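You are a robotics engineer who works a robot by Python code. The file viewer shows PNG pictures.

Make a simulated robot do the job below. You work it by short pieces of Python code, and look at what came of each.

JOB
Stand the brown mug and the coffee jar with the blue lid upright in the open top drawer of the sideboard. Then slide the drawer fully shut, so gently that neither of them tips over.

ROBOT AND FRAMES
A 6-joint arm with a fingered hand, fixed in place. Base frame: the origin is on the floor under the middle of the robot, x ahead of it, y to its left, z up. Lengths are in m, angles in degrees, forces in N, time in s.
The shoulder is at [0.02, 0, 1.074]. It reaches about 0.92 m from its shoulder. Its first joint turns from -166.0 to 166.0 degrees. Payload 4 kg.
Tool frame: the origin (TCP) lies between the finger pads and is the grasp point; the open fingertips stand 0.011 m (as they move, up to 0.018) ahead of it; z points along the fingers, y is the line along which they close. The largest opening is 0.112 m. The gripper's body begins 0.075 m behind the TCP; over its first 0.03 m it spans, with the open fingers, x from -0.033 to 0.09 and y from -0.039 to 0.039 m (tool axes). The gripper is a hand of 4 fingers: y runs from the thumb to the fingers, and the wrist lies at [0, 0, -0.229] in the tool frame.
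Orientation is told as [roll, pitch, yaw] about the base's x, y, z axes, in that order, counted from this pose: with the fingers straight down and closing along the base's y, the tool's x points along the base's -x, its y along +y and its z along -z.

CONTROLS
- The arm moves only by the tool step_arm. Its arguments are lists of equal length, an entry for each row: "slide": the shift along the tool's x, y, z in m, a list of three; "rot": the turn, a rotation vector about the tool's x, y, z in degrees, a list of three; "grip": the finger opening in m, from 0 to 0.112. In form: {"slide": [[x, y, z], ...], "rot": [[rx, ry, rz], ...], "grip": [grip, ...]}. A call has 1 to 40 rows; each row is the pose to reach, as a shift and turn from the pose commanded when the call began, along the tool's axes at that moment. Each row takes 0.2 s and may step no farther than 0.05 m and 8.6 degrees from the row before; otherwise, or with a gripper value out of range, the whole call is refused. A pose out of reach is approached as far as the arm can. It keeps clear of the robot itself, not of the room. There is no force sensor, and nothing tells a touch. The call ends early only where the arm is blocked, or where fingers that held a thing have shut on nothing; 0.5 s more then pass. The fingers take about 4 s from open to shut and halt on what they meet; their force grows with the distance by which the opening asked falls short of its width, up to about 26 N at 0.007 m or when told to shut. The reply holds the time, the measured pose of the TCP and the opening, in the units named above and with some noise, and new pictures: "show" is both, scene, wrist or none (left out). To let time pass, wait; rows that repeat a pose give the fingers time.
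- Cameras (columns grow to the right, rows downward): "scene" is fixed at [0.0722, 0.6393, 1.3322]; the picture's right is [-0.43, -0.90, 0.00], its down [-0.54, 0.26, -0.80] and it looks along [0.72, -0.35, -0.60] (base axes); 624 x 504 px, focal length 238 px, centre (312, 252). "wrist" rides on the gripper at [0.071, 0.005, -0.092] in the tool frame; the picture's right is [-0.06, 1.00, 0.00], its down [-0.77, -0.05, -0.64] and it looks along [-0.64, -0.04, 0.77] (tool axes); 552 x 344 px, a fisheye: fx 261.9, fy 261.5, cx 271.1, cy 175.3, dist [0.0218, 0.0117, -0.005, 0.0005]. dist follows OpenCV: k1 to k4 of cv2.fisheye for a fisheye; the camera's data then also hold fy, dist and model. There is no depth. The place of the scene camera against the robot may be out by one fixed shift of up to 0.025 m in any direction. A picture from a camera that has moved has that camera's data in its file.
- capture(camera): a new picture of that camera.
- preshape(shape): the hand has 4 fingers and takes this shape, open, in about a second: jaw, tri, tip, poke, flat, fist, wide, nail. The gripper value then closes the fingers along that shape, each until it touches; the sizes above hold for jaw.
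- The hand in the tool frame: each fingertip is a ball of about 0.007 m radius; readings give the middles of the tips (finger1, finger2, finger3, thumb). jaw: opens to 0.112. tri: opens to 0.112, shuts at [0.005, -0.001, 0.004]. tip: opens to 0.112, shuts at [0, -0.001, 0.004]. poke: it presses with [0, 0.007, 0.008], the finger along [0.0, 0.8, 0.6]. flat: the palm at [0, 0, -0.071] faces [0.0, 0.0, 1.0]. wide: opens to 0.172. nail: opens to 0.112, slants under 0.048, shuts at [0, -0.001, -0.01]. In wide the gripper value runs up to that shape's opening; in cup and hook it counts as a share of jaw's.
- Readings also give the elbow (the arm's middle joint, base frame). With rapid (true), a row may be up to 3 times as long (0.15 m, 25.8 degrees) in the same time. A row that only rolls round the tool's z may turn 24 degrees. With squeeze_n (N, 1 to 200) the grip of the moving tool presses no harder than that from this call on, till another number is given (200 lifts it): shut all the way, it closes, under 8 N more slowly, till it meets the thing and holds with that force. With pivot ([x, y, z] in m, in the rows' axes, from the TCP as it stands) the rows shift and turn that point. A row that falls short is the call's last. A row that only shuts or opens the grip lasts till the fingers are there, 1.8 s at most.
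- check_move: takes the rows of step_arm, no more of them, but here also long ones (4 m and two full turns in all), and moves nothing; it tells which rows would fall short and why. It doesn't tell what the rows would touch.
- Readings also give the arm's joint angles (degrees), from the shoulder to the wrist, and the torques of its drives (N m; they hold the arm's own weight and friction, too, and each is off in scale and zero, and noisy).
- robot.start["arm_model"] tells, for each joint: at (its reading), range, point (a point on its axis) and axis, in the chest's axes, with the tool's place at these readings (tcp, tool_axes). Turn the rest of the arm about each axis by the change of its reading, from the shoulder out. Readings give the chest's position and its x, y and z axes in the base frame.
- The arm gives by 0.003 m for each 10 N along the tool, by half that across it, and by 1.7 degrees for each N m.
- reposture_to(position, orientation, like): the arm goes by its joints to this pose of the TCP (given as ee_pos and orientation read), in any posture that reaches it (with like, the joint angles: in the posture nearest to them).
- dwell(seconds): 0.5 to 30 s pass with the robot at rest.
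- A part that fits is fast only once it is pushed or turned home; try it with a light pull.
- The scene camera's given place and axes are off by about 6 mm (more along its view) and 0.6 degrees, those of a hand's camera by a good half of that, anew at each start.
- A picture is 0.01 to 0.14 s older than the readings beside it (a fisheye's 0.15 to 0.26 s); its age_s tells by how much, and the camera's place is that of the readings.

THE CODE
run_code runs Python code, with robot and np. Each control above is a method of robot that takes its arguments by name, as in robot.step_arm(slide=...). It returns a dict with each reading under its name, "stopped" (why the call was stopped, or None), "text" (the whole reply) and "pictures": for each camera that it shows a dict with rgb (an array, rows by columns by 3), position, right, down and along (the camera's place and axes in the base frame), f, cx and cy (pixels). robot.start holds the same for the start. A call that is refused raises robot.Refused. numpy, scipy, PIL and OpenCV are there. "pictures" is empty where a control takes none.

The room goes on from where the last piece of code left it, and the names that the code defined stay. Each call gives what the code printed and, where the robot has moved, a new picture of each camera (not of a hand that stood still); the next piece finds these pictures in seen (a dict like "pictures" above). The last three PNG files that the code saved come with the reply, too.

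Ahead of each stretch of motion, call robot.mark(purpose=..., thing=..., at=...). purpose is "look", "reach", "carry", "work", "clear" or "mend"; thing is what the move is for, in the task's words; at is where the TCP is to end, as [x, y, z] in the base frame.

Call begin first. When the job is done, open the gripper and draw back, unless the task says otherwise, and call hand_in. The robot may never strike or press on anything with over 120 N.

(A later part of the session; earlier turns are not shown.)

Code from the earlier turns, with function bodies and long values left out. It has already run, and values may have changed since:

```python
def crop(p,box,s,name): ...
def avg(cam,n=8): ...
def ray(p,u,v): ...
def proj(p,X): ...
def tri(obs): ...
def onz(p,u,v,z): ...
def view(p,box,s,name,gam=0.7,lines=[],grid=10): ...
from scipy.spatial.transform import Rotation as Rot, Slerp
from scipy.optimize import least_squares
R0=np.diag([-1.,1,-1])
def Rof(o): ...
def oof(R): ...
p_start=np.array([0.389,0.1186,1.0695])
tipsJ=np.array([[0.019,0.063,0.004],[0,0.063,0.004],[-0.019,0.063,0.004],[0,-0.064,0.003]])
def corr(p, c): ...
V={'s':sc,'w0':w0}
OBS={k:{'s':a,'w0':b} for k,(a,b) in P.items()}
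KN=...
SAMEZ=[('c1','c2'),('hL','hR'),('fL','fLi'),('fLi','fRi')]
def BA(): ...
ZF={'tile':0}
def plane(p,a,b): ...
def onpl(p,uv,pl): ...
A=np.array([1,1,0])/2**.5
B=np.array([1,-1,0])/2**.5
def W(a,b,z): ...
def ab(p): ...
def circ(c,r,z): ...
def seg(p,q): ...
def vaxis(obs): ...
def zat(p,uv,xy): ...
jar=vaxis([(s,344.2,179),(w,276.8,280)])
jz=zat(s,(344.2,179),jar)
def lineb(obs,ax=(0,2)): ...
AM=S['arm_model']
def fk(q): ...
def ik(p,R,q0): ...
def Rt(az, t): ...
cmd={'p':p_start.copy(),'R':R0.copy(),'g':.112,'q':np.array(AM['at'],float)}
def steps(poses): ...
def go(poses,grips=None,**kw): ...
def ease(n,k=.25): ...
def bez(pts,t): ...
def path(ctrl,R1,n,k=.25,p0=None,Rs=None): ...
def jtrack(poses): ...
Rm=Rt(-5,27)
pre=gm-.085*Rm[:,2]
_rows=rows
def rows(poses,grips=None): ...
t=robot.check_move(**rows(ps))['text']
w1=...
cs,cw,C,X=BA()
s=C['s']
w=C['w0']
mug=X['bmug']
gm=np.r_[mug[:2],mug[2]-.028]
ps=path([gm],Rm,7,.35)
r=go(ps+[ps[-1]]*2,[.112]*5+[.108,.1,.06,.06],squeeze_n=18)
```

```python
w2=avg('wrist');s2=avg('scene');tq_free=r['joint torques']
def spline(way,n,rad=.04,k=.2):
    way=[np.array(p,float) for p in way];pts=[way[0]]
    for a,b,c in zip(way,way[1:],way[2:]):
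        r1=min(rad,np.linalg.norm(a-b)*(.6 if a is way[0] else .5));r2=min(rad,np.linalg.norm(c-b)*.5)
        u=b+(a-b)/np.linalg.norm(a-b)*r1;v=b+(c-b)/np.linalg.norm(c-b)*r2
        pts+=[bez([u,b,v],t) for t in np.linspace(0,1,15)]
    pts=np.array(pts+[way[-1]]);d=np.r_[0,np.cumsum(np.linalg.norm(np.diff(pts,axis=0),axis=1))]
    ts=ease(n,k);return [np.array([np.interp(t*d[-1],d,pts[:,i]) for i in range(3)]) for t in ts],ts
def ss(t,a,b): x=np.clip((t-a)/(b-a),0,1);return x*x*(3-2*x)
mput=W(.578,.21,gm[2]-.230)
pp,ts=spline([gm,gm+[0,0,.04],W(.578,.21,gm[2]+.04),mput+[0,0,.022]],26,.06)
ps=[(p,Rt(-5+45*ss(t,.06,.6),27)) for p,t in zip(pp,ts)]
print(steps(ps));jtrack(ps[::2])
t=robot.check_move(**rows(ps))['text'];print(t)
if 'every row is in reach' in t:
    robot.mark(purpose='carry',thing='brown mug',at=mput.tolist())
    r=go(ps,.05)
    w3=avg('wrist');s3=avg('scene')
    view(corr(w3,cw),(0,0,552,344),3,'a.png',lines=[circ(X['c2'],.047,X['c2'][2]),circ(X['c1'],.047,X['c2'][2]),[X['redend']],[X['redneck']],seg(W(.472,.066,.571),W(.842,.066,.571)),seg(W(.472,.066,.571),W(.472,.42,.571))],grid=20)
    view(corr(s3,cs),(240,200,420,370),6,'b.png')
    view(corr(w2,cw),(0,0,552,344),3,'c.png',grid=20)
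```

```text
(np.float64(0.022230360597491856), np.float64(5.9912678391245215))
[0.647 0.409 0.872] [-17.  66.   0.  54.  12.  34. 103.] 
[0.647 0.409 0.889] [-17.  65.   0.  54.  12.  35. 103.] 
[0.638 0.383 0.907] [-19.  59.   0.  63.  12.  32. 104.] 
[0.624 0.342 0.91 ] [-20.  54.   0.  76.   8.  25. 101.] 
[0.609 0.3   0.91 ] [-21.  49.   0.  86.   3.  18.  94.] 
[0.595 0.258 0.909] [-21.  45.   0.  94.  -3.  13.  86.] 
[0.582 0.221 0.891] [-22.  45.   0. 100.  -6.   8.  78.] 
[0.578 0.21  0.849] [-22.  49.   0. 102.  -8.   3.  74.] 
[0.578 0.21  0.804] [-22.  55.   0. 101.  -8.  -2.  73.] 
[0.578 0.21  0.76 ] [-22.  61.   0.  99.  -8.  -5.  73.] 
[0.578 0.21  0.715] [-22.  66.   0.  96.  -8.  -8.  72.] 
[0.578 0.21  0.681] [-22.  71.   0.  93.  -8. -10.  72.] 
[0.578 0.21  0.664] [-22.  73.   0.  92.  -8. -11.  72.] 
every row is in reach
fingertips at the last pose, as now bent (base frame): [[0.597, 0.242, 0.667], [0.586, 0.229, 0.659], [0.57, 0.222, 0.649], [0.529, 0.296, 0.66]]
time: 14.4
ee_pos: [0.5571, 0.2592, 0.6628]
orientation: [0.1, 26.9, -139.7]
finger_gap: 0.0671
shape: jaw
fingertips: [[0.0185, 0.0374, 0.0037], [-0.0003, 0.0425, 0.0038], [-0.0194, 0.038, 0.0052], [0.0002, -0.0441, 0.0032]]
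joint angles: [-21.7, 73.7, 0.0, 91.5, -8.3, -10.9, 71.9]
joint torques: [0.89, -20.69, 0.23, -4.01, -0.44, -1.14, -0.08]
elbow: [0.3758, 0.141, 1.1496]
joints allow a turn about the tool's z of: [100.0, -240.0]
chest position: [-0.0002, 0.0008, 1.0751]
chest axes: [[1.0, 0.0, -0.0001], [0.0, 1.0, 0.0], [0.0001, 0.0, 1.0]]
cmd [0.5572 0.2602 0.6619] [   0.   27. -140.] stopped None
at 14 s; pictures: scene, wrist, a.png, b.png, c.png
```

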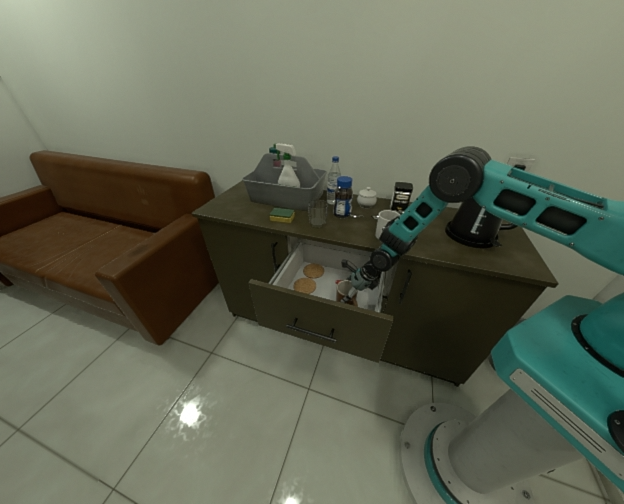

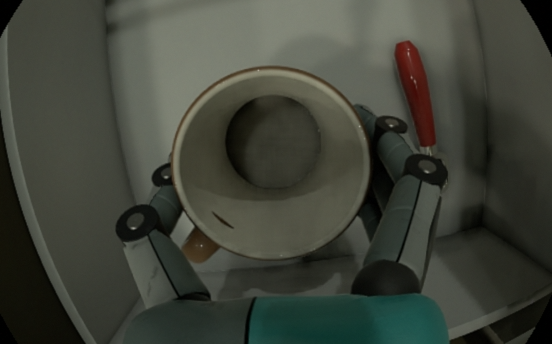

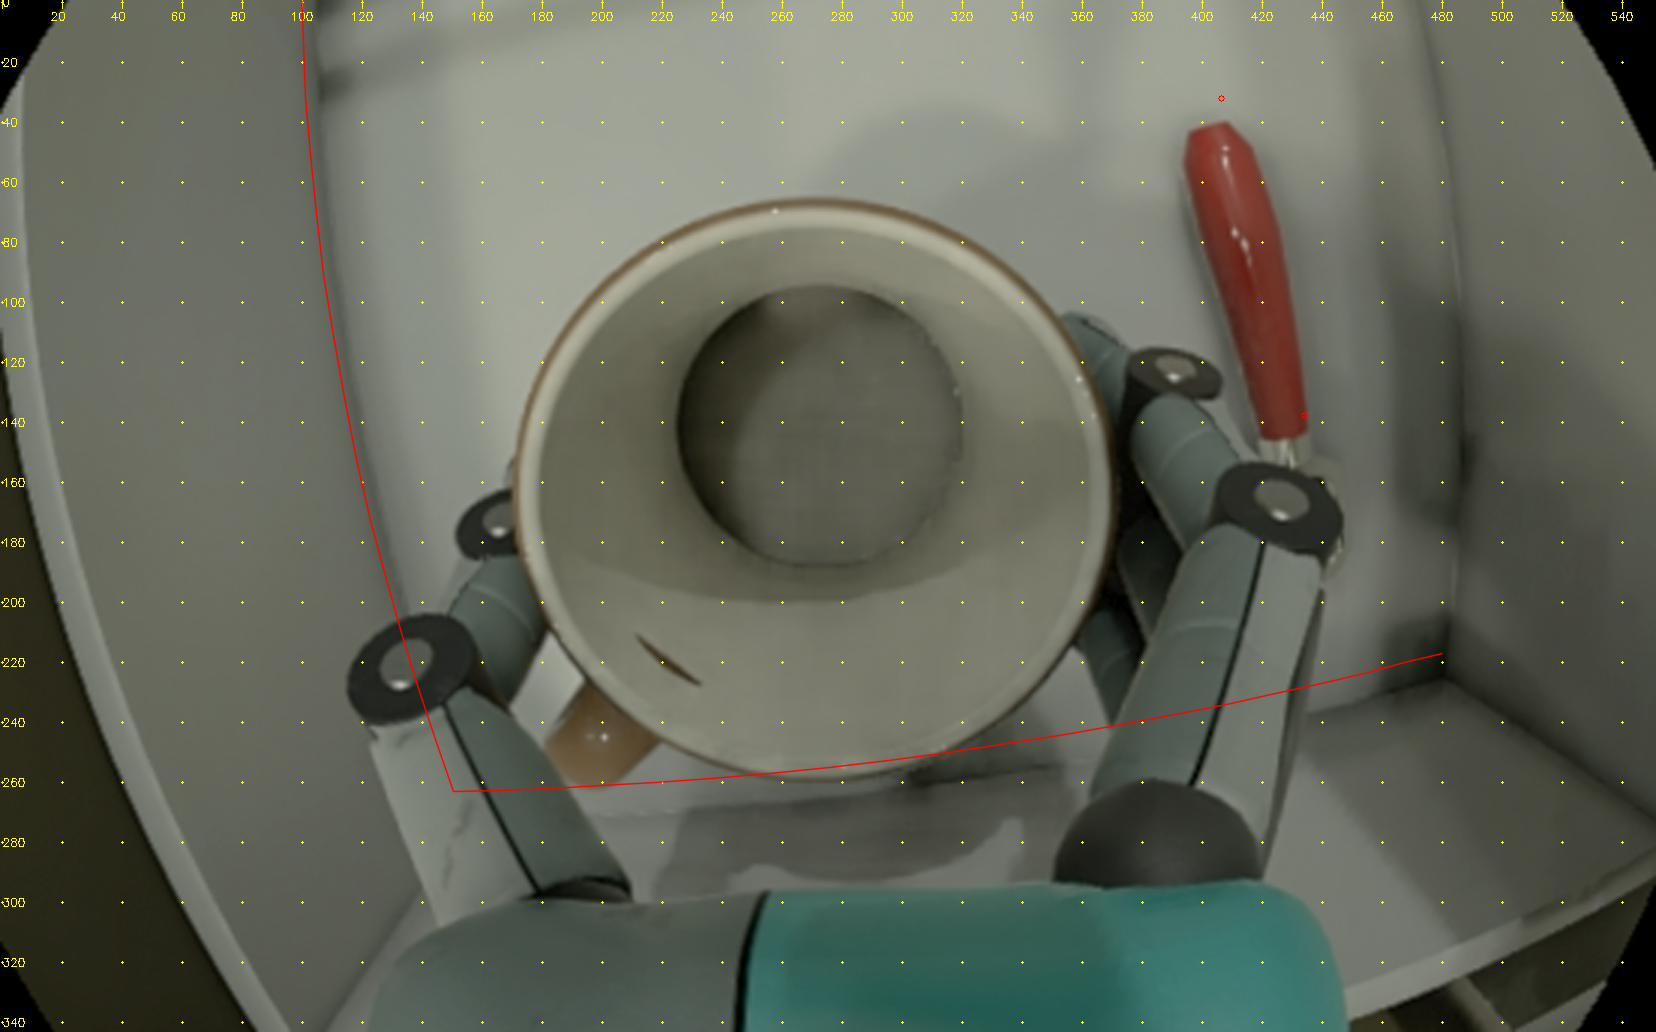

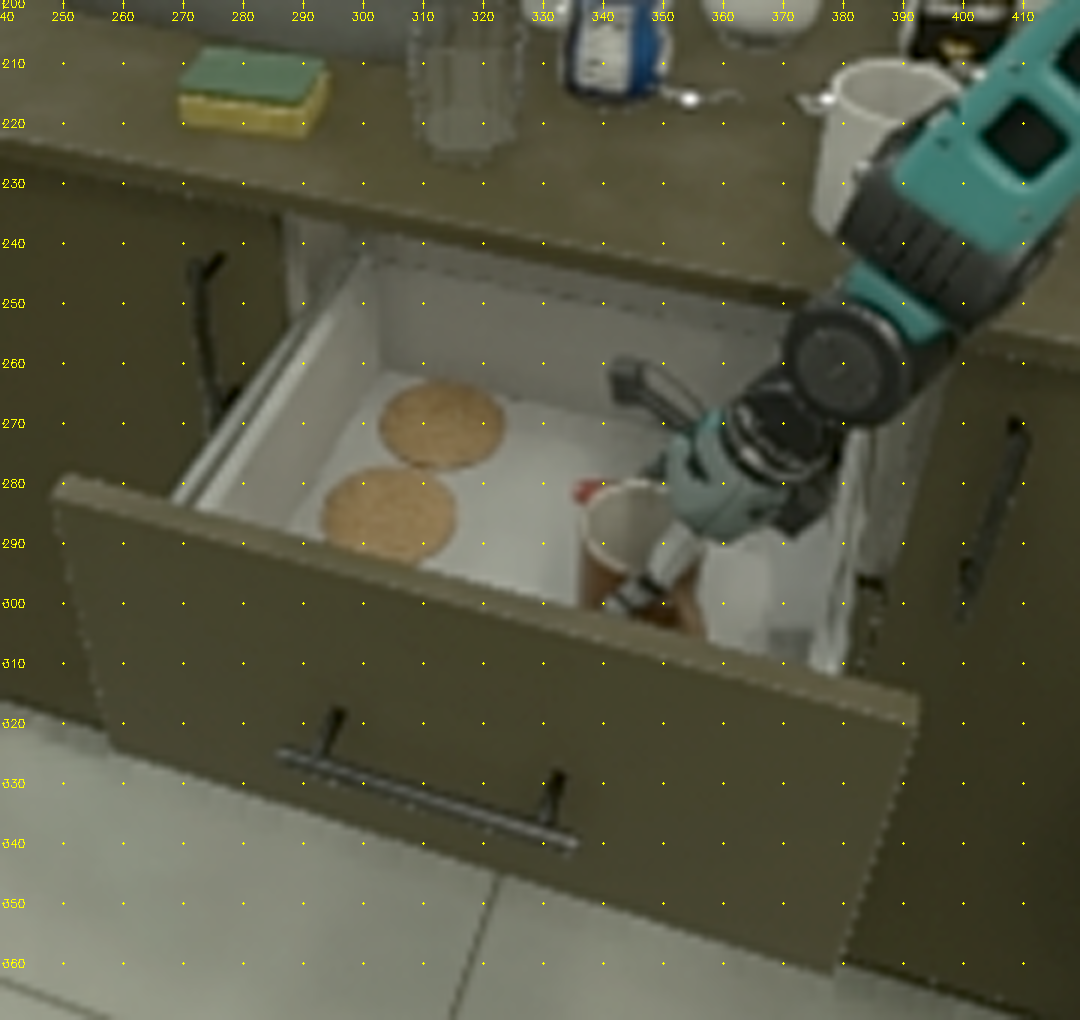

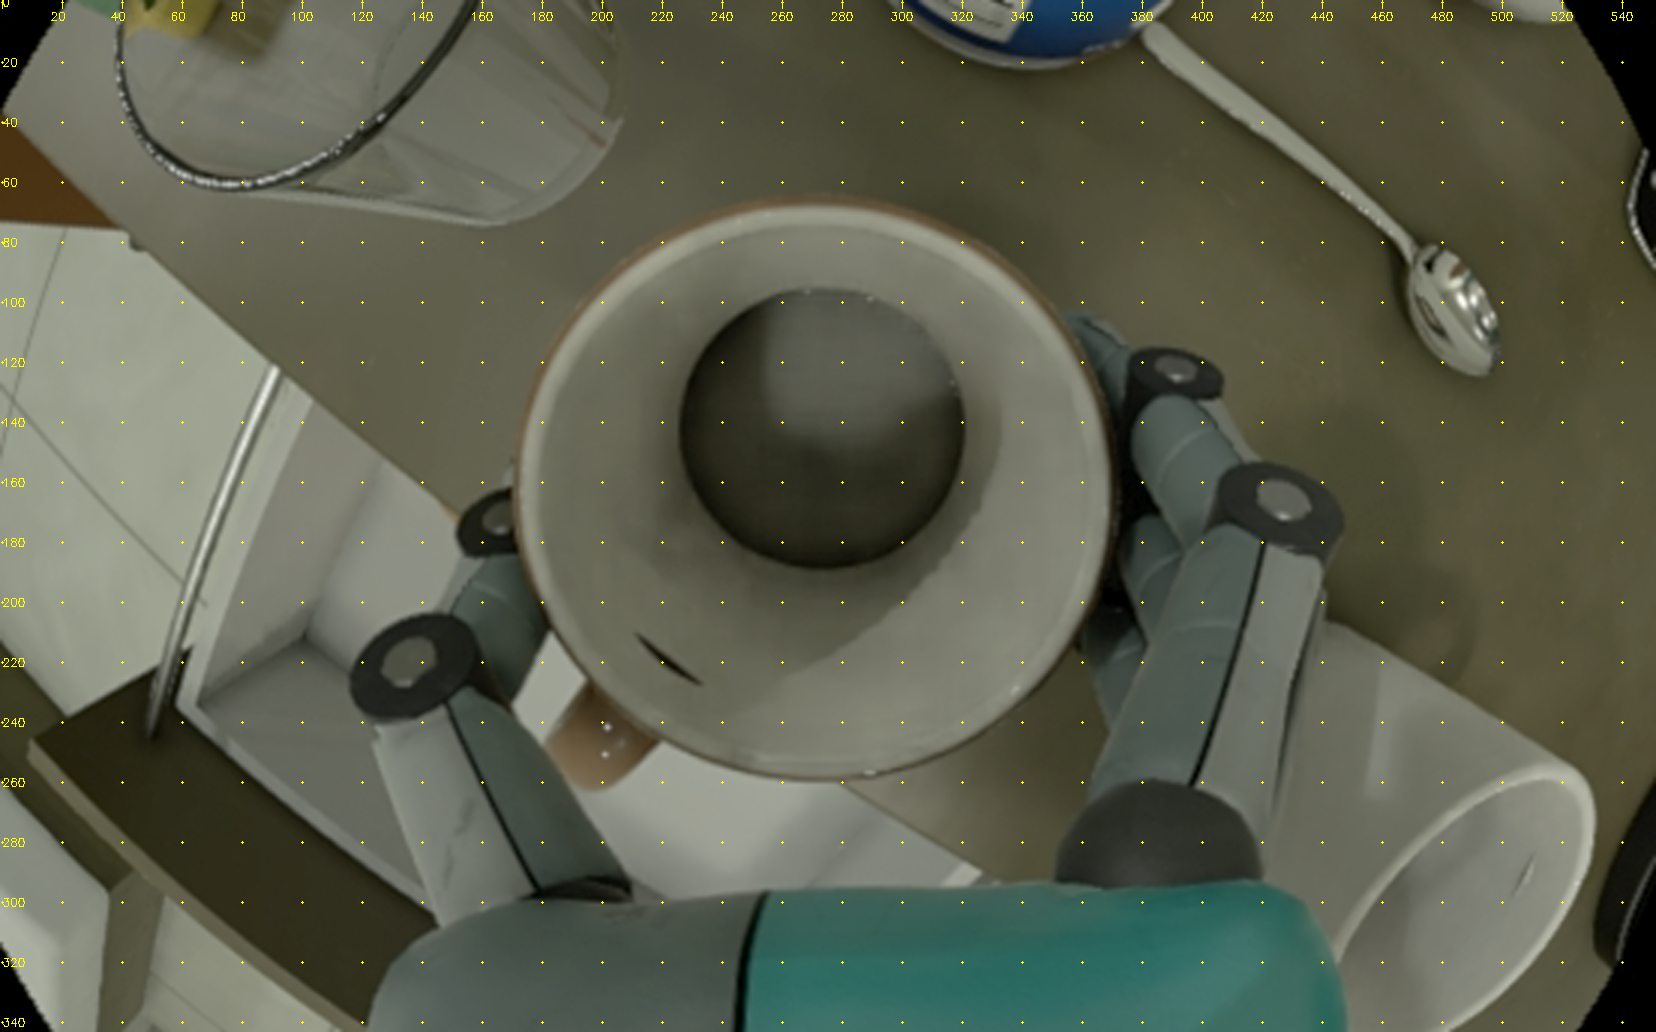

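```python
V['w2']=w2;V['w3']=w3
OBS['redend']['w3']=(402.5,42);OBS['redneck']['w3']=(427,145.5)
OBS['fL']['w2']=(8.3,253.5);OBS['fLi']['w2']=(10.7,246)
OBS['spn']={'w1':(424,54.5),'w2':(471.5,85.5)};OBS['cFL']={'w1':(114,179),'w2':(101.5,211)}
OBS['wFL']={'w1':(82,193.5),'w2':(65,234.5),'w0':(445,142.3)}
cs,cw,C,X=BA();s=C['s'];w=C['w0']
for k in X: print(k,ab(X[k]))
print('front floor',lineb([(w,400,80),(w,362,34),(C['w1'],245,277),(C['w1'],114,179),(C['w3'],112,100),(C['w3'],132,190)],(1,2)))
print('right floor',lineb([(C['w1'],245,277),(C['w3'],250,267),(C['w3'],481,225)]))
print('back floor',lineb([(s,340,269),(C['w3'],487,150),(C['w3'],481,225)],(1,2)))
print('left floor',lineb([(w,360,171.5),(C['w1'],114,179),(C['w2'],101.5,211),(s,293,279)]))
print('edge',lineb([(C['w1'],260,181),(C['w2'],130,154),(s,378,248.7),(w,290,163)],ax=(1,2)))
mug=X['bmug']
for zc in [.795,.80,.805]:
    print(zc,'scene bottom',proj(s,circ(mug,.035,zc))[:,1].max(),'(235)','w0',proj(w,circ(mug,.035,zc))[:,1].min(),'(205)')
```

```text
cost 55.95576390404311 scene [ 0.0001  0.0113 -0.0091] [-0.8996  0.191   0.255 ] wrist [-0.0012  0.0003 -0.0069] [-0.5814  0.2073  0.0088]
bmug [0.7482 0.1686 0.8926] [0.0008 0.0008 0.002 ] {'s': [0.0, 0.1], 'w0': [-0.4, 0.1], 'w1': [-0.1, 0.0]}
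wmug [0.6404 0.0442 0.8923] [0.0037 0.0021 0.0032] {'s': [0.1, 0.3], 'w0': [0.0, 0.3]}
c1 [0.8046 0.2792 0.5743] [0.004  0.0021 0.0041] {'s': [-0.0, 0.2], 'w0': [-0.1, 0.2]}
c2 [0.7328 0.3574 0.5743] [0.0035 0.002  0.0041] {'s': [0.0, -0.1], 'w0': [0.1, -0.1]}
redend [0.683  0.2306 0.5903] [0.0031 0.0013 0.0052] {'s': [0.4, -0.3], 'w0': [-0.5, -0.4], 'w3': [-0.2, -0.3]}
redneck [0.6341 0.1596 0.5877] [0.0013 0.0018 0.0034] {'s': [-0.2, 0.1], 'w0': [0.2, -1.1], 'w3': [0.3, -0.0]}
sugar [ 0.8916 -0.0446  0.8897] [0.0077 0.0041 0.0043] {'s': [0.0, 0.1], 'w0': [-0.0, 0.1]}
hL [0.5229 0.5186 0.6582] [0.0024 0.0021 0.0029] {'s': [-0.0, -0.1], 'w0': [-0.0, -0.2]}
hR [0.4021 0.3981 0.6582] [0.0018 0.0018 0.0029] {'s': [-0.0, -0.0], 'w0': [-0.0, -0.0]}
fL [0.6508 0.5925 0.7745] [0.0024 0.0022 0.0018] {'s': [-0.3, 0.0], 'w0': [-0.0, 0.7], 'w1': [2.5, 6.2], 'w2': [-0.3, -1.4]}
fLi [0.6633 0.5806 0.7743] [0.0023 0.0022 0.0017] {'s': [0.1, 0.0], 'w0': [-0.0, 0.3], 'w1': [1.6, 5.3], 'w2': [-2.2, -1.2]}
fRi [0.3402 0.2573 0.7743] [0.0012 0.0014 0.0018] {'s': [0.0, -0.0], 'w0': [0.0, 0.0]}
tile [0.5616 1.2864 0.    ] [0.0054 0.0049 0.001 ] {'s': [-0.0, -0.0], 'w0': [-0.2, -0.0]}
spn [0.7756 0.0068 0.8138] [0.0012 0.005  0.0063] {'w1': [0.8, -2.0], 'w2': [-0.7, 1.0]}
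cFL [0.656  0.5013 0.6167] [0.0048 0.0156 0.018 ] {'w1': [2.8, 0.7], 'w2': [-1.9, -0.6]}
wFL [0.6437 0.54   0.6862] [0.0025 0.0036 0.0038] {'w1': [1.5, 4.7], 'w2': [-1.8, -1.5], 'w0': [-0.2, 0.0]}
[[-0.4, 0.0], [0.2, 0.2], [0.3, 0.1], [-0.1, -0.8], [0.3, 0.4], [0.1, 0.4], [0.4, -0.4], [0.4, -1.1]]
bmug [0.6483 0.4098 0.8926]
wmug [0.4841 0.4215 0.8923]
c1 [0.7664 0.3715 0.5743]
c2 [0.7709 0.2655 0.5743]
redend [0.646  0.3198 0.5903]
redneck [0.5612 0.3355 0.5877]
sugar [0.5989 0.662  0.8897]
hL [0.7364 0.0031 0.6582]
hR [0.5658 0.0029 0.6582]
fL [0.8792 0.0412 0.7745]
fLi [0.8796 0.0585 0.7743]
fRi [0.4225 0.0586 0.7743]
tile [ 1.3067 -0.5125  0.    ]
spn [0.5532 0.5436 0.8138]
cFL [0.8183 0.1094 0.6167]
wFL [0.837  0.0733 0.6862]
front floor [0.0663 0.564 ]
right floor [0.4887 0.6107]
back floor [0.3962 0.5979]
left floor [0.8333 0.5808]
edge [0.3293 0.7967]
0.795 scene bottom 235.72959655317004 (235) w0 203.61369458141348 (205)
0.8 scene bottom 234.6865302584185 (235) w0 205.37014218752867 (205)
0.805 scene bottom 233.63670836945568 (235) w0 207.14878597300157 (205)
at 14 s; pictures: none, as the robot has not moved
```

```python
PAR=dict(zf=.571,zc=.8,b0=.07,b1=.42,a0=.465,a1=.835,be=.329,zw=.68,yaw=0.,rm=.038)
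# line obs: (view, uv, direction axis, coordinate name, z name)
LN=[('w0',(400,80),'a','b0','zf'),('w0',(362,34),'a','b0','zf'),('w1',(245,277),'a','b0','zf'),('w1',(114,179),'a','b0','zf'),('w2',(101.5,211),'a','b0','zf'),('w3',(112,100),'a','b0','zf'),('w3',(132,190),'a','b0','zf'),
('w1',(245,277),'b','a0','zf'),('w3',(250,267),'b','a0','zf'),('w3',(481,225),'b','a0','zf'),
('s',(340,269),'a','b1','zf'),('w3',(487,150),'a','b1','zf'),('w3',(481,225),'a','b1','zf'),
('w0',(360,171.5),'b','a1','zf'),('w1',(114,179),'b','a1','zf'),('w2',(101.5,211),'b','a1','zf'),('s',(293,279),'b','a1','zf'),
('w1',(260,181),'a','be','zc'),('w1',(100,57),'a','be','zc'),('w2',(130,154),'a','be','zc'),('w2',(300,273),'a','be','zc'),('s',(378,248.7),'a','be','zc'),('s',(295,233),'a','be','zc'),('w0',(290,163),'a','be','zc'),('w0',(213,110),'a','be','zc')]
def BA2(verbose=True):
    keys=list(OBS);pk=list(PAR);wv=[v for v in V if v[0]=='w']
    X0=[tri([(V[v],*uv) for v,uv in OBS[k].items()])[0] for k in keys]
    n1=12+6*len(wv);n2=n1+len(pk)
    def cams(x):
        C={v:corr(V[v],x[:6] if v[0]=='s' else x[6:12]) for v in V}
        for i,v in enumerate(wv): C[v]=corr(C[v],x[12+6*i:18+6*i])
        return C
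    def lres(C,D):
        r=[];Rz=Rot.from_euler('z',D['yaw']).as_matrix();c=W(.65,.25,0)
        for v,uv,ax,cn,zn in LN:
            p=W(.65,D[cn],D[zn]) if ax=='a' else W(D[cn],.25,D[zn]);p=c+Rz@(p-c);e=Rz@(A if ax=='a' else B)
            o,d=ray(C[v],*uv);n=np.cross(p-o,e);r.append(250*d@n/np.linalg.norm(n))
        return r
    def res(x):
        C=cams(x);X=dict(zip(keys,x[n2:].reshape(-1,3)));D=dict(zip(pk,x[n1:n2]));r=[]
        for k in keys:
            for v,uv in OBS[k].items(): r+=list((proj(C[v],X[k])[0]-uv)/(0.5 if v[0]=='s' else .8))
        for v,Y,uv,s in KN: r+=list((proj(C[v],Y)[0]-uv)/s)
        for k,z in ZF.items(): r.append((X[k][2]-z)/.001)
        for a,b in SAMEZ: r.append((X[a][2]-X[b][2])/.001)
        r+=lres(C,D)
        r+=[(X['c1'][2]-D['zf']-.005)/.002,(D['rm']-.038)/.01,(D['zw']-.68)/.1]
        r+=list(x[:3]/.015)+list(x[3:6]/np.radians(.5))+list(x[6:9]/[.003,.003,.005])+list(x[9:12]/np.radians(.35))
        r+=list((x[12:n1].reshape(-1,6)/np.r_[[.001]*3,[np.radians(.3)]*3]).ravel())
        return np.array(r)
    s=least_squares(res,np.r_[np.zeros(n1),[PAR[k] for k in pk],np.ravel(X0)],loss='soft_l1',f_scale=1.5,x_scale=.01,max_nfev=40)
    x=s.x;print('cost',s.cost,'scene',x[:3],np.degrees(x[3:6]),'wrist',x[6:9],np.degrees(x[9:12]))
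    C=cams(x);X=dict(zip(keys,x[n2:].reshape(-1,3)));D=dict(zip(pk,x[n1:n2]))
    sd=np.sqrt(np.diag(np.linalg.inv(s.jac.T@s.jac)))
    print({k:(round(D[k],4),round(e,4)) for k,e in zip(pk,sd[n1:n2])});print(np.round(lres(C,D),1))
    print(np.degrees(x[12:n1].reshape(-1,6)[:,3:]))
    for k,e in zip(keys,sd[n2:].reshape(-1,3)): print(k,ab(X[k]),e,{v:np.round(proj(C[v],X[k])[0]-uv,1).tolist() for v,uv in OBS[k].items()})
    return x[:6],x[6:12],C,X,D
cs,cw,C,X,D=BA2()
```

```text
cost 18.27783612222577 scene [ 0.0016  0.0113 -0.0071] [-0.8983  0.1569  0.2288] wrist [-0.0005  0.0005 -0.0073] [-0.4699  0.1581 -0.1239]
{'zf': (np.float64(0.5683), np.float64(0.0035)), 'zc': (np.float64(0.7961), np.float64(0.0022)), 'b0': (np.float64(0.0688), np.float64(0.0027)), 'b1': (np.float64(0.4261), np.float64(0.0041)), 'a0': (np.float64(0.4626), np.float64(0.0027)), 'a1': (np.float64(0.8371), np.float64(0.0033)), 'be': (np.float64(0.3299), np.float64(0.0015)), 'zw': (np.float64(0.68), np.float64(0.1)), 'yaw': (np.float64(0.0018), np.float64(0.0061)), 'rm': (np.float64(0.038), np.float64(0.01))}
[-0.5 -0.3 -0.2  0.3  0.5 -0.7  1.  -1.1  0.2  0.3  0.5 -0.2  0.1 -1.2
  0.2  0.2  0.4 -0.6 -0.   0.1  0.4  0.3  0.  -0.6  0.6]
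[[-0.0832 -0.1306  0.1324]
 [-0.2246  0.3973 -1.2596]
 [-0.0401 -0.1062  0.2244]
 [ 0.0643  0.0411  0.0073]]
bmug [0.6476 0.4099 0.8925] [0.0015 0.0015 0.0021] {'s': [0.1, 0.0], 'w0': [-0.2, 0.1], 'w1': [-0.1, 0.0]}
wmug [0.4839 0.4228 0.8916] [0.0038 0.0023 0.0033] {'s': [0.1, 0.3], 'w0': [0.0, 0.3]}
c1 [0.7658 0.3731 0.5733] [0.0038 0.0028 0.0034] {'s': [0.0, 0.2], 'w0': [-0.1, 0.3]}
c2 [0.7703 0.2669 0.5732] [0.0035 0.0027 0.0035] {'s': [0.1, -0.1], 'w0': [0.1, -0.0]}
redend [0.6475 0.3221 0.588 ] [0.0035 0.0019 0.0051] {'s': [-0.0, -0.2], 'w0': [-0.3, 0.1], 'w3': [-0.2, 0.0]}
redneck [0.5616 0.338  0.5852] [0.0022 0.0023 0.0038] {'s': [-0.4, 0.2], 'w0': [0.2, -0.8], 'w3': [0.3, 0.0]}
sugar [0.5991 0.6651 0.8884] [0.0079 0.0045 0.0045] {'s': [-0.0, -0.0], 'w0': [0.0, -0.0]}
hL [0.7353 0.0042 0.6583] [0.0027 0.0027 0.0031] {'s': [-0.0, -0.1], 'w0': [0.1, -0.2]}
hR [0.5651 0.0038 0.6584] [0.0021 0.0022 0.0031] {'s': [-0.0, 0.0], 'w0': [-0.1, 0.0]}
fL [0.8775 0.0417 0.775 ] [0.0027 0.003  0.002 ] {'s': [-0.3, -0.0], 'w0': [0.4, 0.7], 'w1': [0.3, 0.3], 'w2': [0.9, -0.4]}
fLi [0.8769 0.059  0.7747] [0.0027 0.003  0.002 ] {'s': [0.4, 0.1], 'w0': [0.2, 0.0], 'w1': [-0.1, -0.2], 'w2': [-0.5, 0.1]}
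fRi [0.4221 0.059  0.7747] [0.0014 0.0015 0.0021] {'s': [0.0, 0.1], 'w0': [-0.0, 0.1]}
tile [ 1.305  -0.5109 -0.    ] [0.0062 0.0065 0.001 ] {'s': [0.0, -0.0], 'w0': [0.2, -0.1]}
spn [0.5573 0.5394 0.8212] [0.0019 0.0066 0.0085] {'w1': [0.1, -0.1], 'w2': [-0.0, 0.1]}
cFL [0.8375 0.0673 0.5653] [0.0053 0.0159 0.019 ] {'w1': [-0.0, -0.0], 'w2': [0.0, 0.0]}
wFL [0.834  0.0746 0.6875] [0.0026 0.0038 0.0034] {'w1': [-0.0, 0.3], 'w2': [-0.1, -0.2], 'w0': [-0.2, -0.0]}
at 14 s; pictures: none, as the robot has not moved
```

```python
def tq(n=5): return np.mean([robot.capture(camera='wrist').get('joint torques',[np.nan]*7) for _ in range(n)],0)
print(tq())
robot.mark(purpose='carry',thing='brown mug',at=mput.tolist())
r=go(path([mput],cmd['R'],6,.45))
print(tq())
w4=avg('wrist',4)
view(corr(w4,cw),(0,0,552,344),3,'a.png',grid=20)
```

```text
[nan nan nan nan nan nan nan]
time: 15.9
ee_pos: [0.5583, 0.2603, 0.6444]
orientation: [0.3, 27.1, -139.8]
finger_gap: 0.0661
shape: jaw
fingertips: [[0.0185, 0.0374, 0.0037], [-0.0002, 0.0407, 0.0037], [-0.0189, 0.0381, 0.004], [0.0003, -0.0459, 0.0024]]
joint angles: [-21.7, 76.2, 0.0, 89.5, -8.2, -11.5, 71.7]
joint torques: [1.61, -14.3, 0.51, -2.39, 0.46, 0.16, -0.06]
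elbow: [0.3823, 0.1382, 1.1298]
joints allow a turn about the tool's z of: [100.0, -240.0]
chest position: [-0.0005, 0.0007, 1.0751]
chest axes: [[1.0, 0.0, 0.0002], [0.0, 1.0, 0.0001], [-0.0002, -0.0001, 1.0]]
cmd [0.5572 0.2602 0.6399] [   0.   27. -140.] stopped None
[nan nan nan nan nan nan nan]
at 16 s; pictures: scene, wrist, a.png
```

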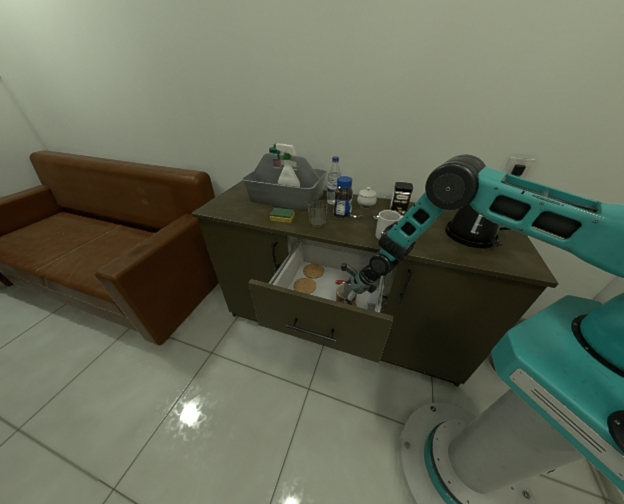

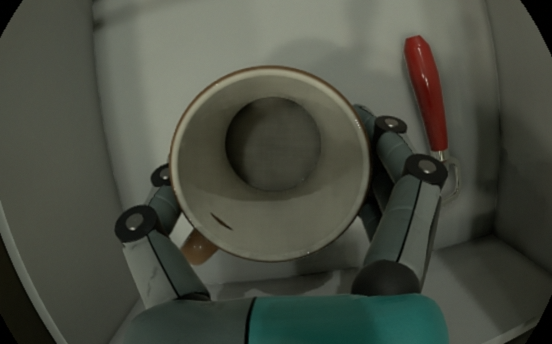

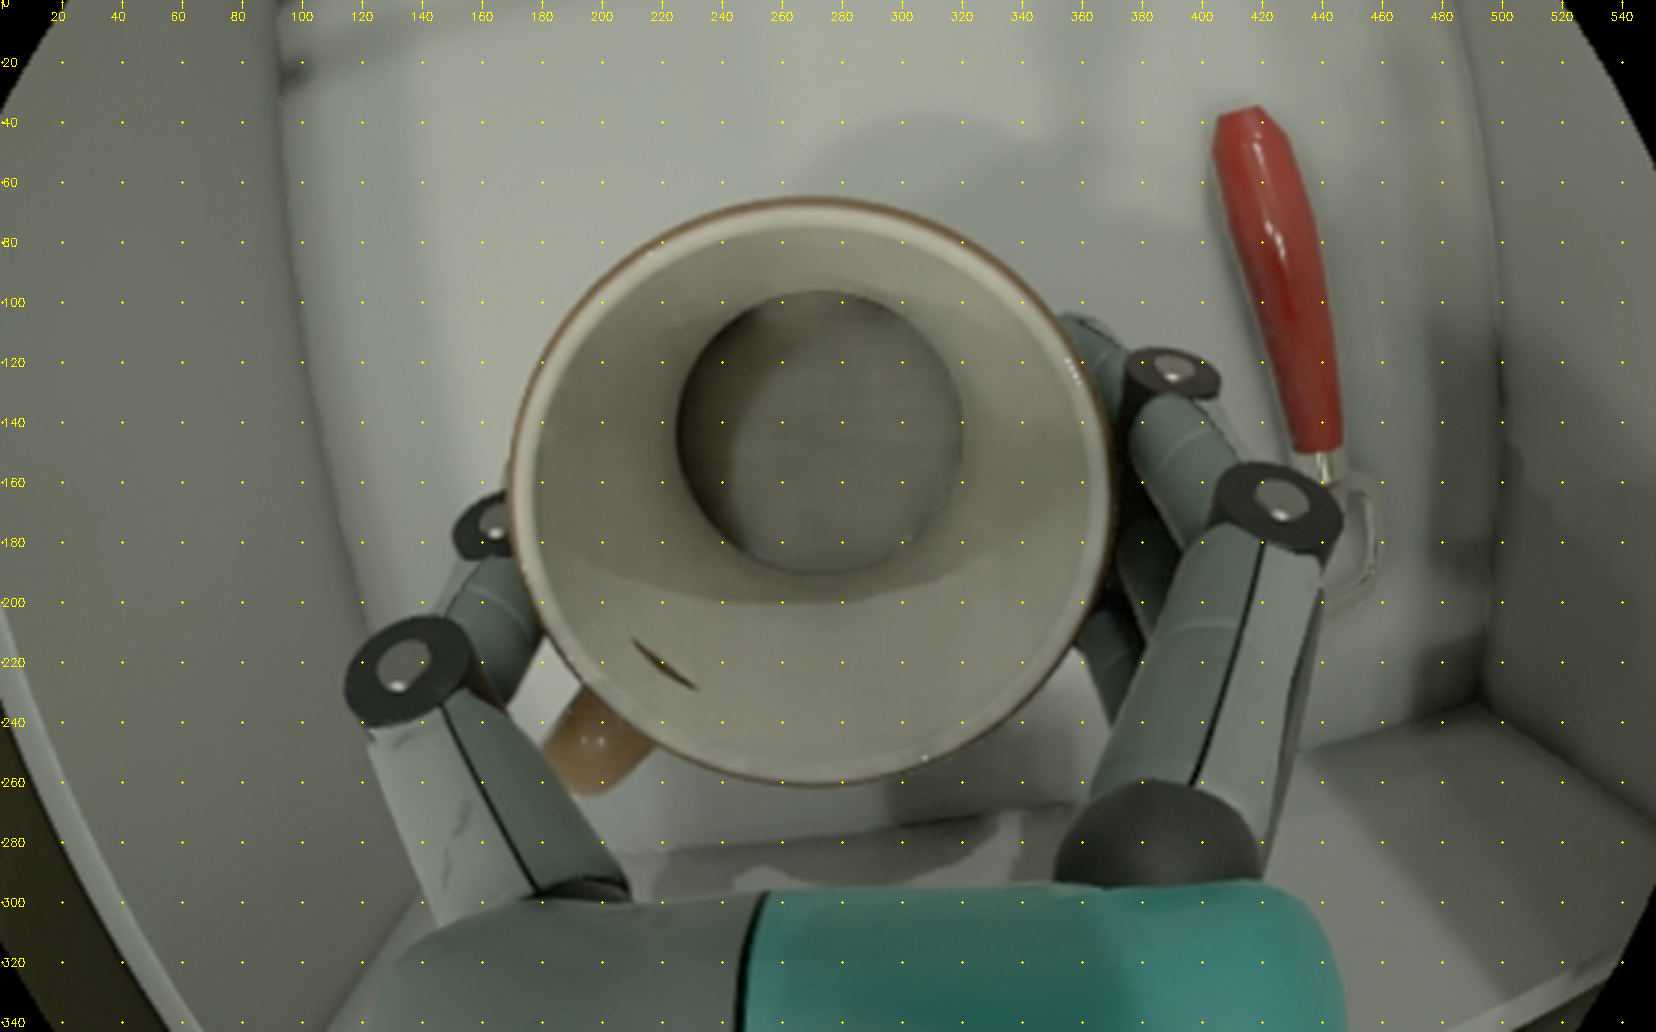

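```python
s=C['s'];w=C['w0'];s3c=corr(s3,cs)
jar=vaxis([(s,344.2,179),(w,276.8,280)]);jz=zat(s,(344.2,179),jar);print('jar',jar,jz,ab(np.r_[jar,jz]))
zc=D['zc']
for uv in [(295,0),(305,10),(320,17),(340,22),(360,20),(378,13),(389,0)]: print(onz(C['w2'],*uv,zc+.005)[:2]-jar)
L=[circ(jar,.031,jz),circ(jar,.031,jz-.025),circ(jar,.04,zc+.005),circ(jar,.04,.9)]
view(s3c,(315,165,375,225),16,'a.png',gam=.6)
view(w,(245,230,315,300),14,'b.png',gam=.6)
view(C['w2'],(260,0,420,60),7,'c.png',lines=L)
```

```text
jar [0.8758 0.0998] 0.9581900622310104 [0.6898 0.5487 0.9582]
[-0.0252  0.0382]
[-0.0342  0.0323]
[-0.0409  0.0222]
[-0.0459  0.0079]
[-0.045  -0.0079]
[-0.0394 -0.0237]
[-0.0282 -0.0355]
at 16 s; pictures: a.png, b.png, c.png
```

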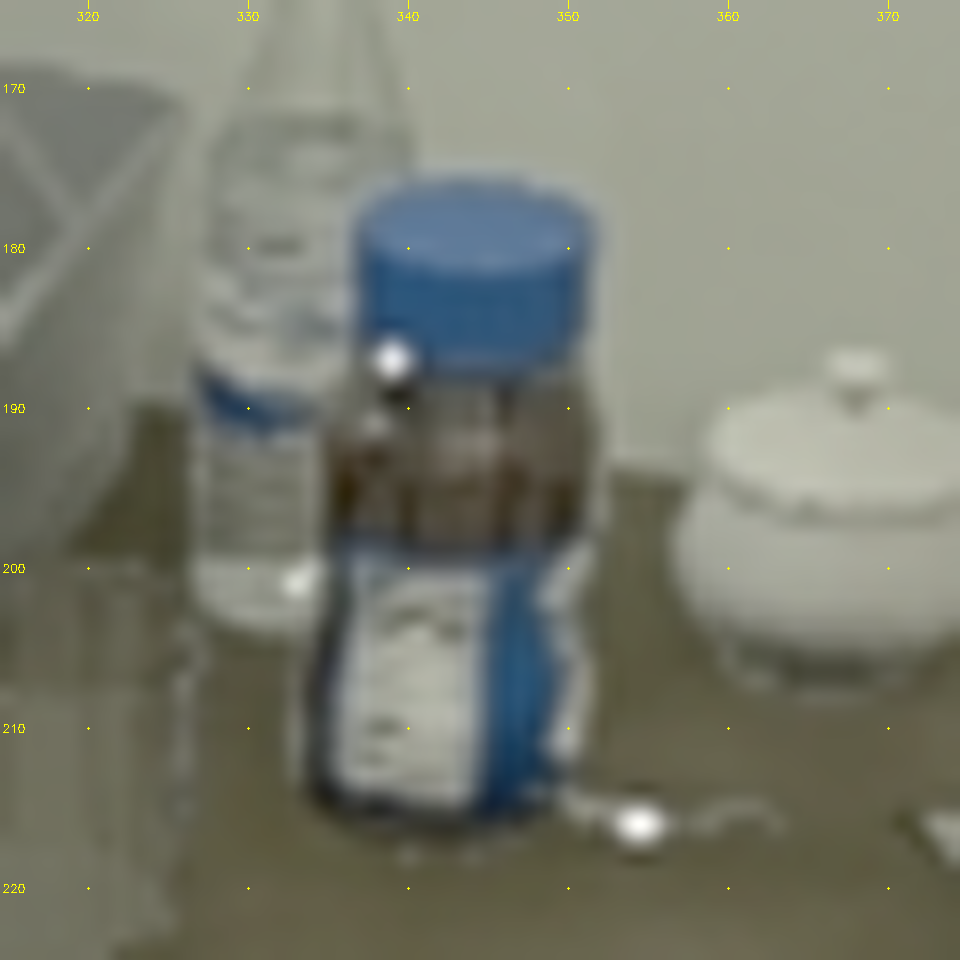

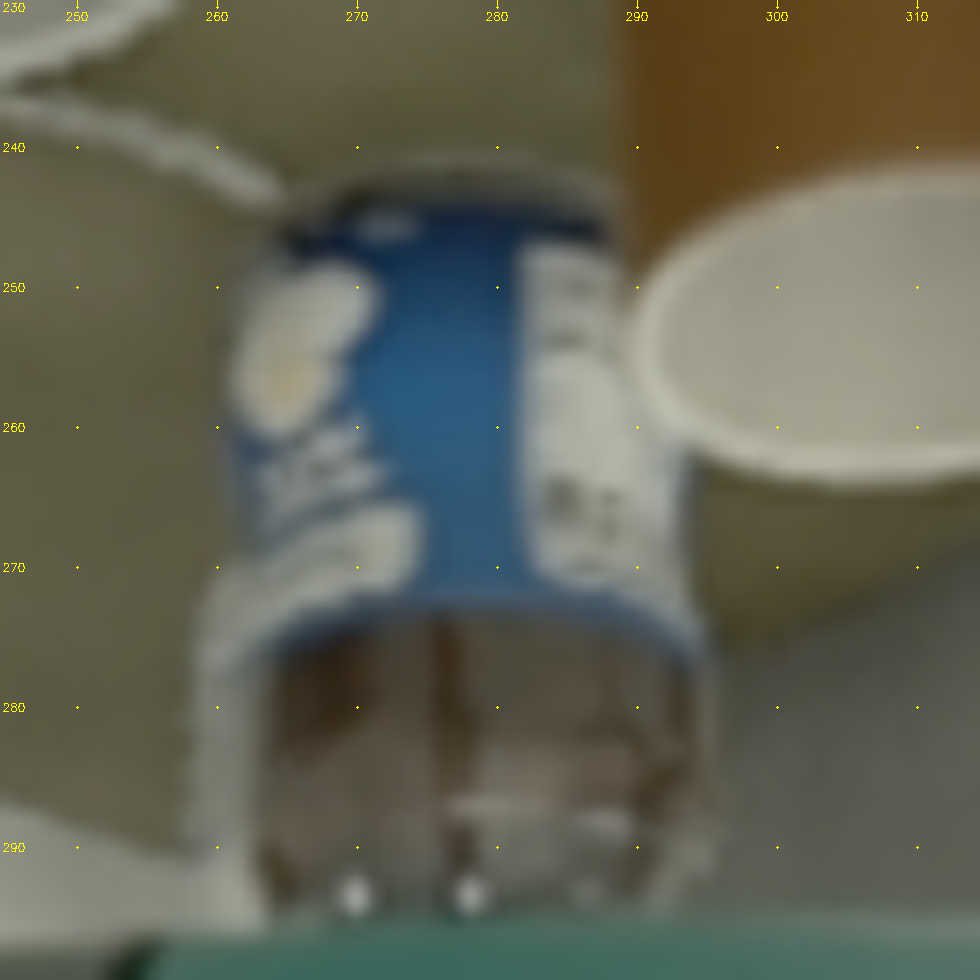

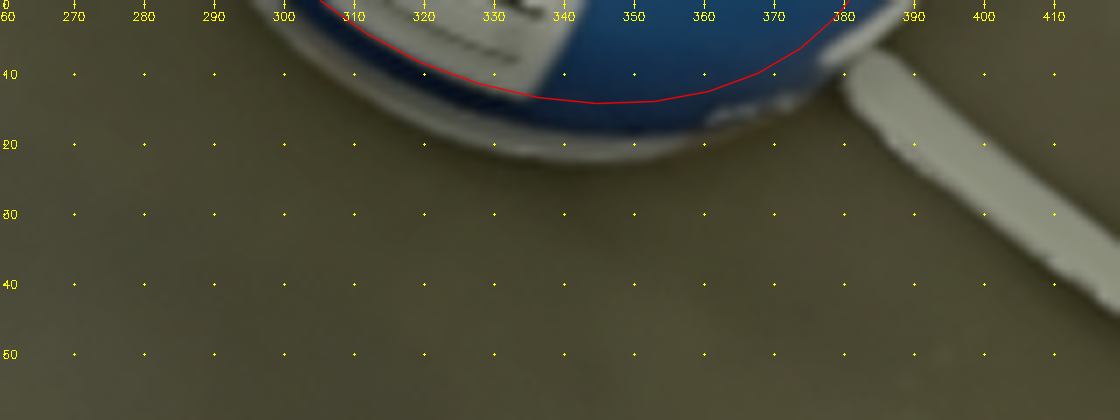

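```python
jar=np.array([.873,.101]);Rj=Rt(6,56);gj=np.r_[jar,.885];prej=gj-.085*Rj[:,2]
up=cmd['p']+[0,0,.003]
pp,ts=spline([up,np.r_[up[:2],.95],gj-.17*Rj[:,2],prej],22,.12,.2)
ps=[(p,Rt(40-34*ss(t,.3,.92),27+29*ss(t,.3,.92))) for p,t in zip(pp,ts)]
print(steps(ps));jtrack(ps[::2]+[(gj,Rj)])
t=robot.check_move(**rows(ps+[(gj,Rj)]))['text'];print(t)
if 'every row is in reach' in t:
    robot.mark(purpose='clear',thing='brown mug',at=up.tolist())
    r=go([(up,cmd['R'])]*2,[.08,.112])
    assert r['finger_gap']>.1
    robot.mark(purpose='reach',thing='coffee jar with the blue lid',at=gj.tolist())
    r=go(ps)
    w5=avg('wrist');s5=avg('scene')
    L=[circ(jar,.031,jz),circ(jar,.031,jz-.025),circ(jar,.04,zc+.005),circ(jar,.041,.895)]
    view(corr(w5,cw),(0,0,552,344),3,'a.png',lines=L,grid=20)
    view(corr(s5,cs),(240,130,440,370),5,'b.png',lines=[[t] for t in cmd['p']+tipsJ@cmd['R'].T],grid=20)
```

```text
(np.float64(0.03341123923152933), np.float64(6.072780575572591))
[0.578 0.21  0.647] [-22.  76.   0.  90.  -8. -11.  72.] 
[0.578 0.21  0.677] [-22.  72.   0.  93.  -8. -10.  72.] 
[0.578 0.21  0.737] [-22.  64.   0.  98.  -8.  -7.  73.] 
[0.578 0.21  0.804] [-22.  55.   0. 101.  -8.  -2.  73.] 
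[0.578 0.214 0.87 ] [-21.  47.   0. 103.  -8.   3.  76.] 
[0.578 0.245 0.929] [-19.  41.   0. 105.  -7.   1.  80.] 
[0.578 0.303 0.96 ] [-16.  39.   0. 105.  -5.  -5.  84.] 
[0.579 0.369 0.969] [-12.  42.   0. 102.  -1. -13.  89.] 
[0.586 0.435 0.97 ] [ -9.  46.   0.  95.   1. -16.  91.] 
[0.612 0.484 0.952] [ -7.  54.   0.  83.   1. -12.  91.] 
[0.632 0.5   0.935] [ -7.  59.   0.  75.   1. -10.  91.] 
[0.689 0.546 0.885] [-7. 77.  0. 42.  1.  5. 91.] 
every row is in reach
fingertips at the last pose, as now bent (base frame): [[0.891, 0.065, 0.899], [0.881, 0.061, 0.883], [0.87, 0.063, 0.867], [0.871, 0.147, 0.884]]
time: 17.6
ee_pos: [0.5571, 0.261, 0.6426]
orientation: [0.1, 27.0, -139.8]
finger_gap: 0.1112
shape: jaw
fingertips: [[0.0188, 0.0631, 0.0035], [-0.0006, 0.0628, 0.0042], [-0.0194, 0.0631, 0.004], [0.0001, -0.0643, 0.0028]]
joint angles: [-21.7, 76.4, 0.0, 89.3, -8.3, -11.3, 71.8]
joint torques: [0.52, -18.79, 0.45, -3.23, -0.14, -0.64, -0.04]
elbow: [0.3797, 0.1417, 1.1291]
joints allow a turn about the tool's z of: [100.0, -240.0]
chest position: [-0.0003, 0.0008, 1.0751]
chest axes: [[1.0, 0.0, 0.0], [0.0, 1.0, 0.0], [0.0, 0.0, 1.0]]
cmd [0.5572 0.2602 0.6429] [   0.   27. -140.] stopped None
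time: 22.3
ee_pos: [0.8022, 0.0951, 0.9334]
orientation: [0.2, 55.9, -173.6]
finger_gap: 0.1117
shape: jaw
fingertips: [[0.0188, 0.0631, 0.0035], [-0.0006, 0.0628, 0.0042], [-0.0194, 0.0631, 0.004], [0.0001, -0.0643, 0.0028]]
joint angles: [-7.3, 59.3, 0.0, 73.7, 1.0, -8.8, 90.7]
joint torques: [0.37, -20.08, 0.29, -6.31, 0.22, -1.2, -0.08]
elbow: [0.374, 0.0477, 1.2386]
joints allow a turn about the tool's z of: [80.0, -260.0]
chest position: [-0.0003, 0.0008, 1.0751]
chest axes: [[1.0, 0.0, 0.0], [0.0, 1.0, 0.0], [0.0, 0.0, 1.0]]
cmd [0.8029 0.0936 0.9325] [   0.   56. -174.] stopped None
at 22 s; pictures: scene, wrist, a.png, b.png
```

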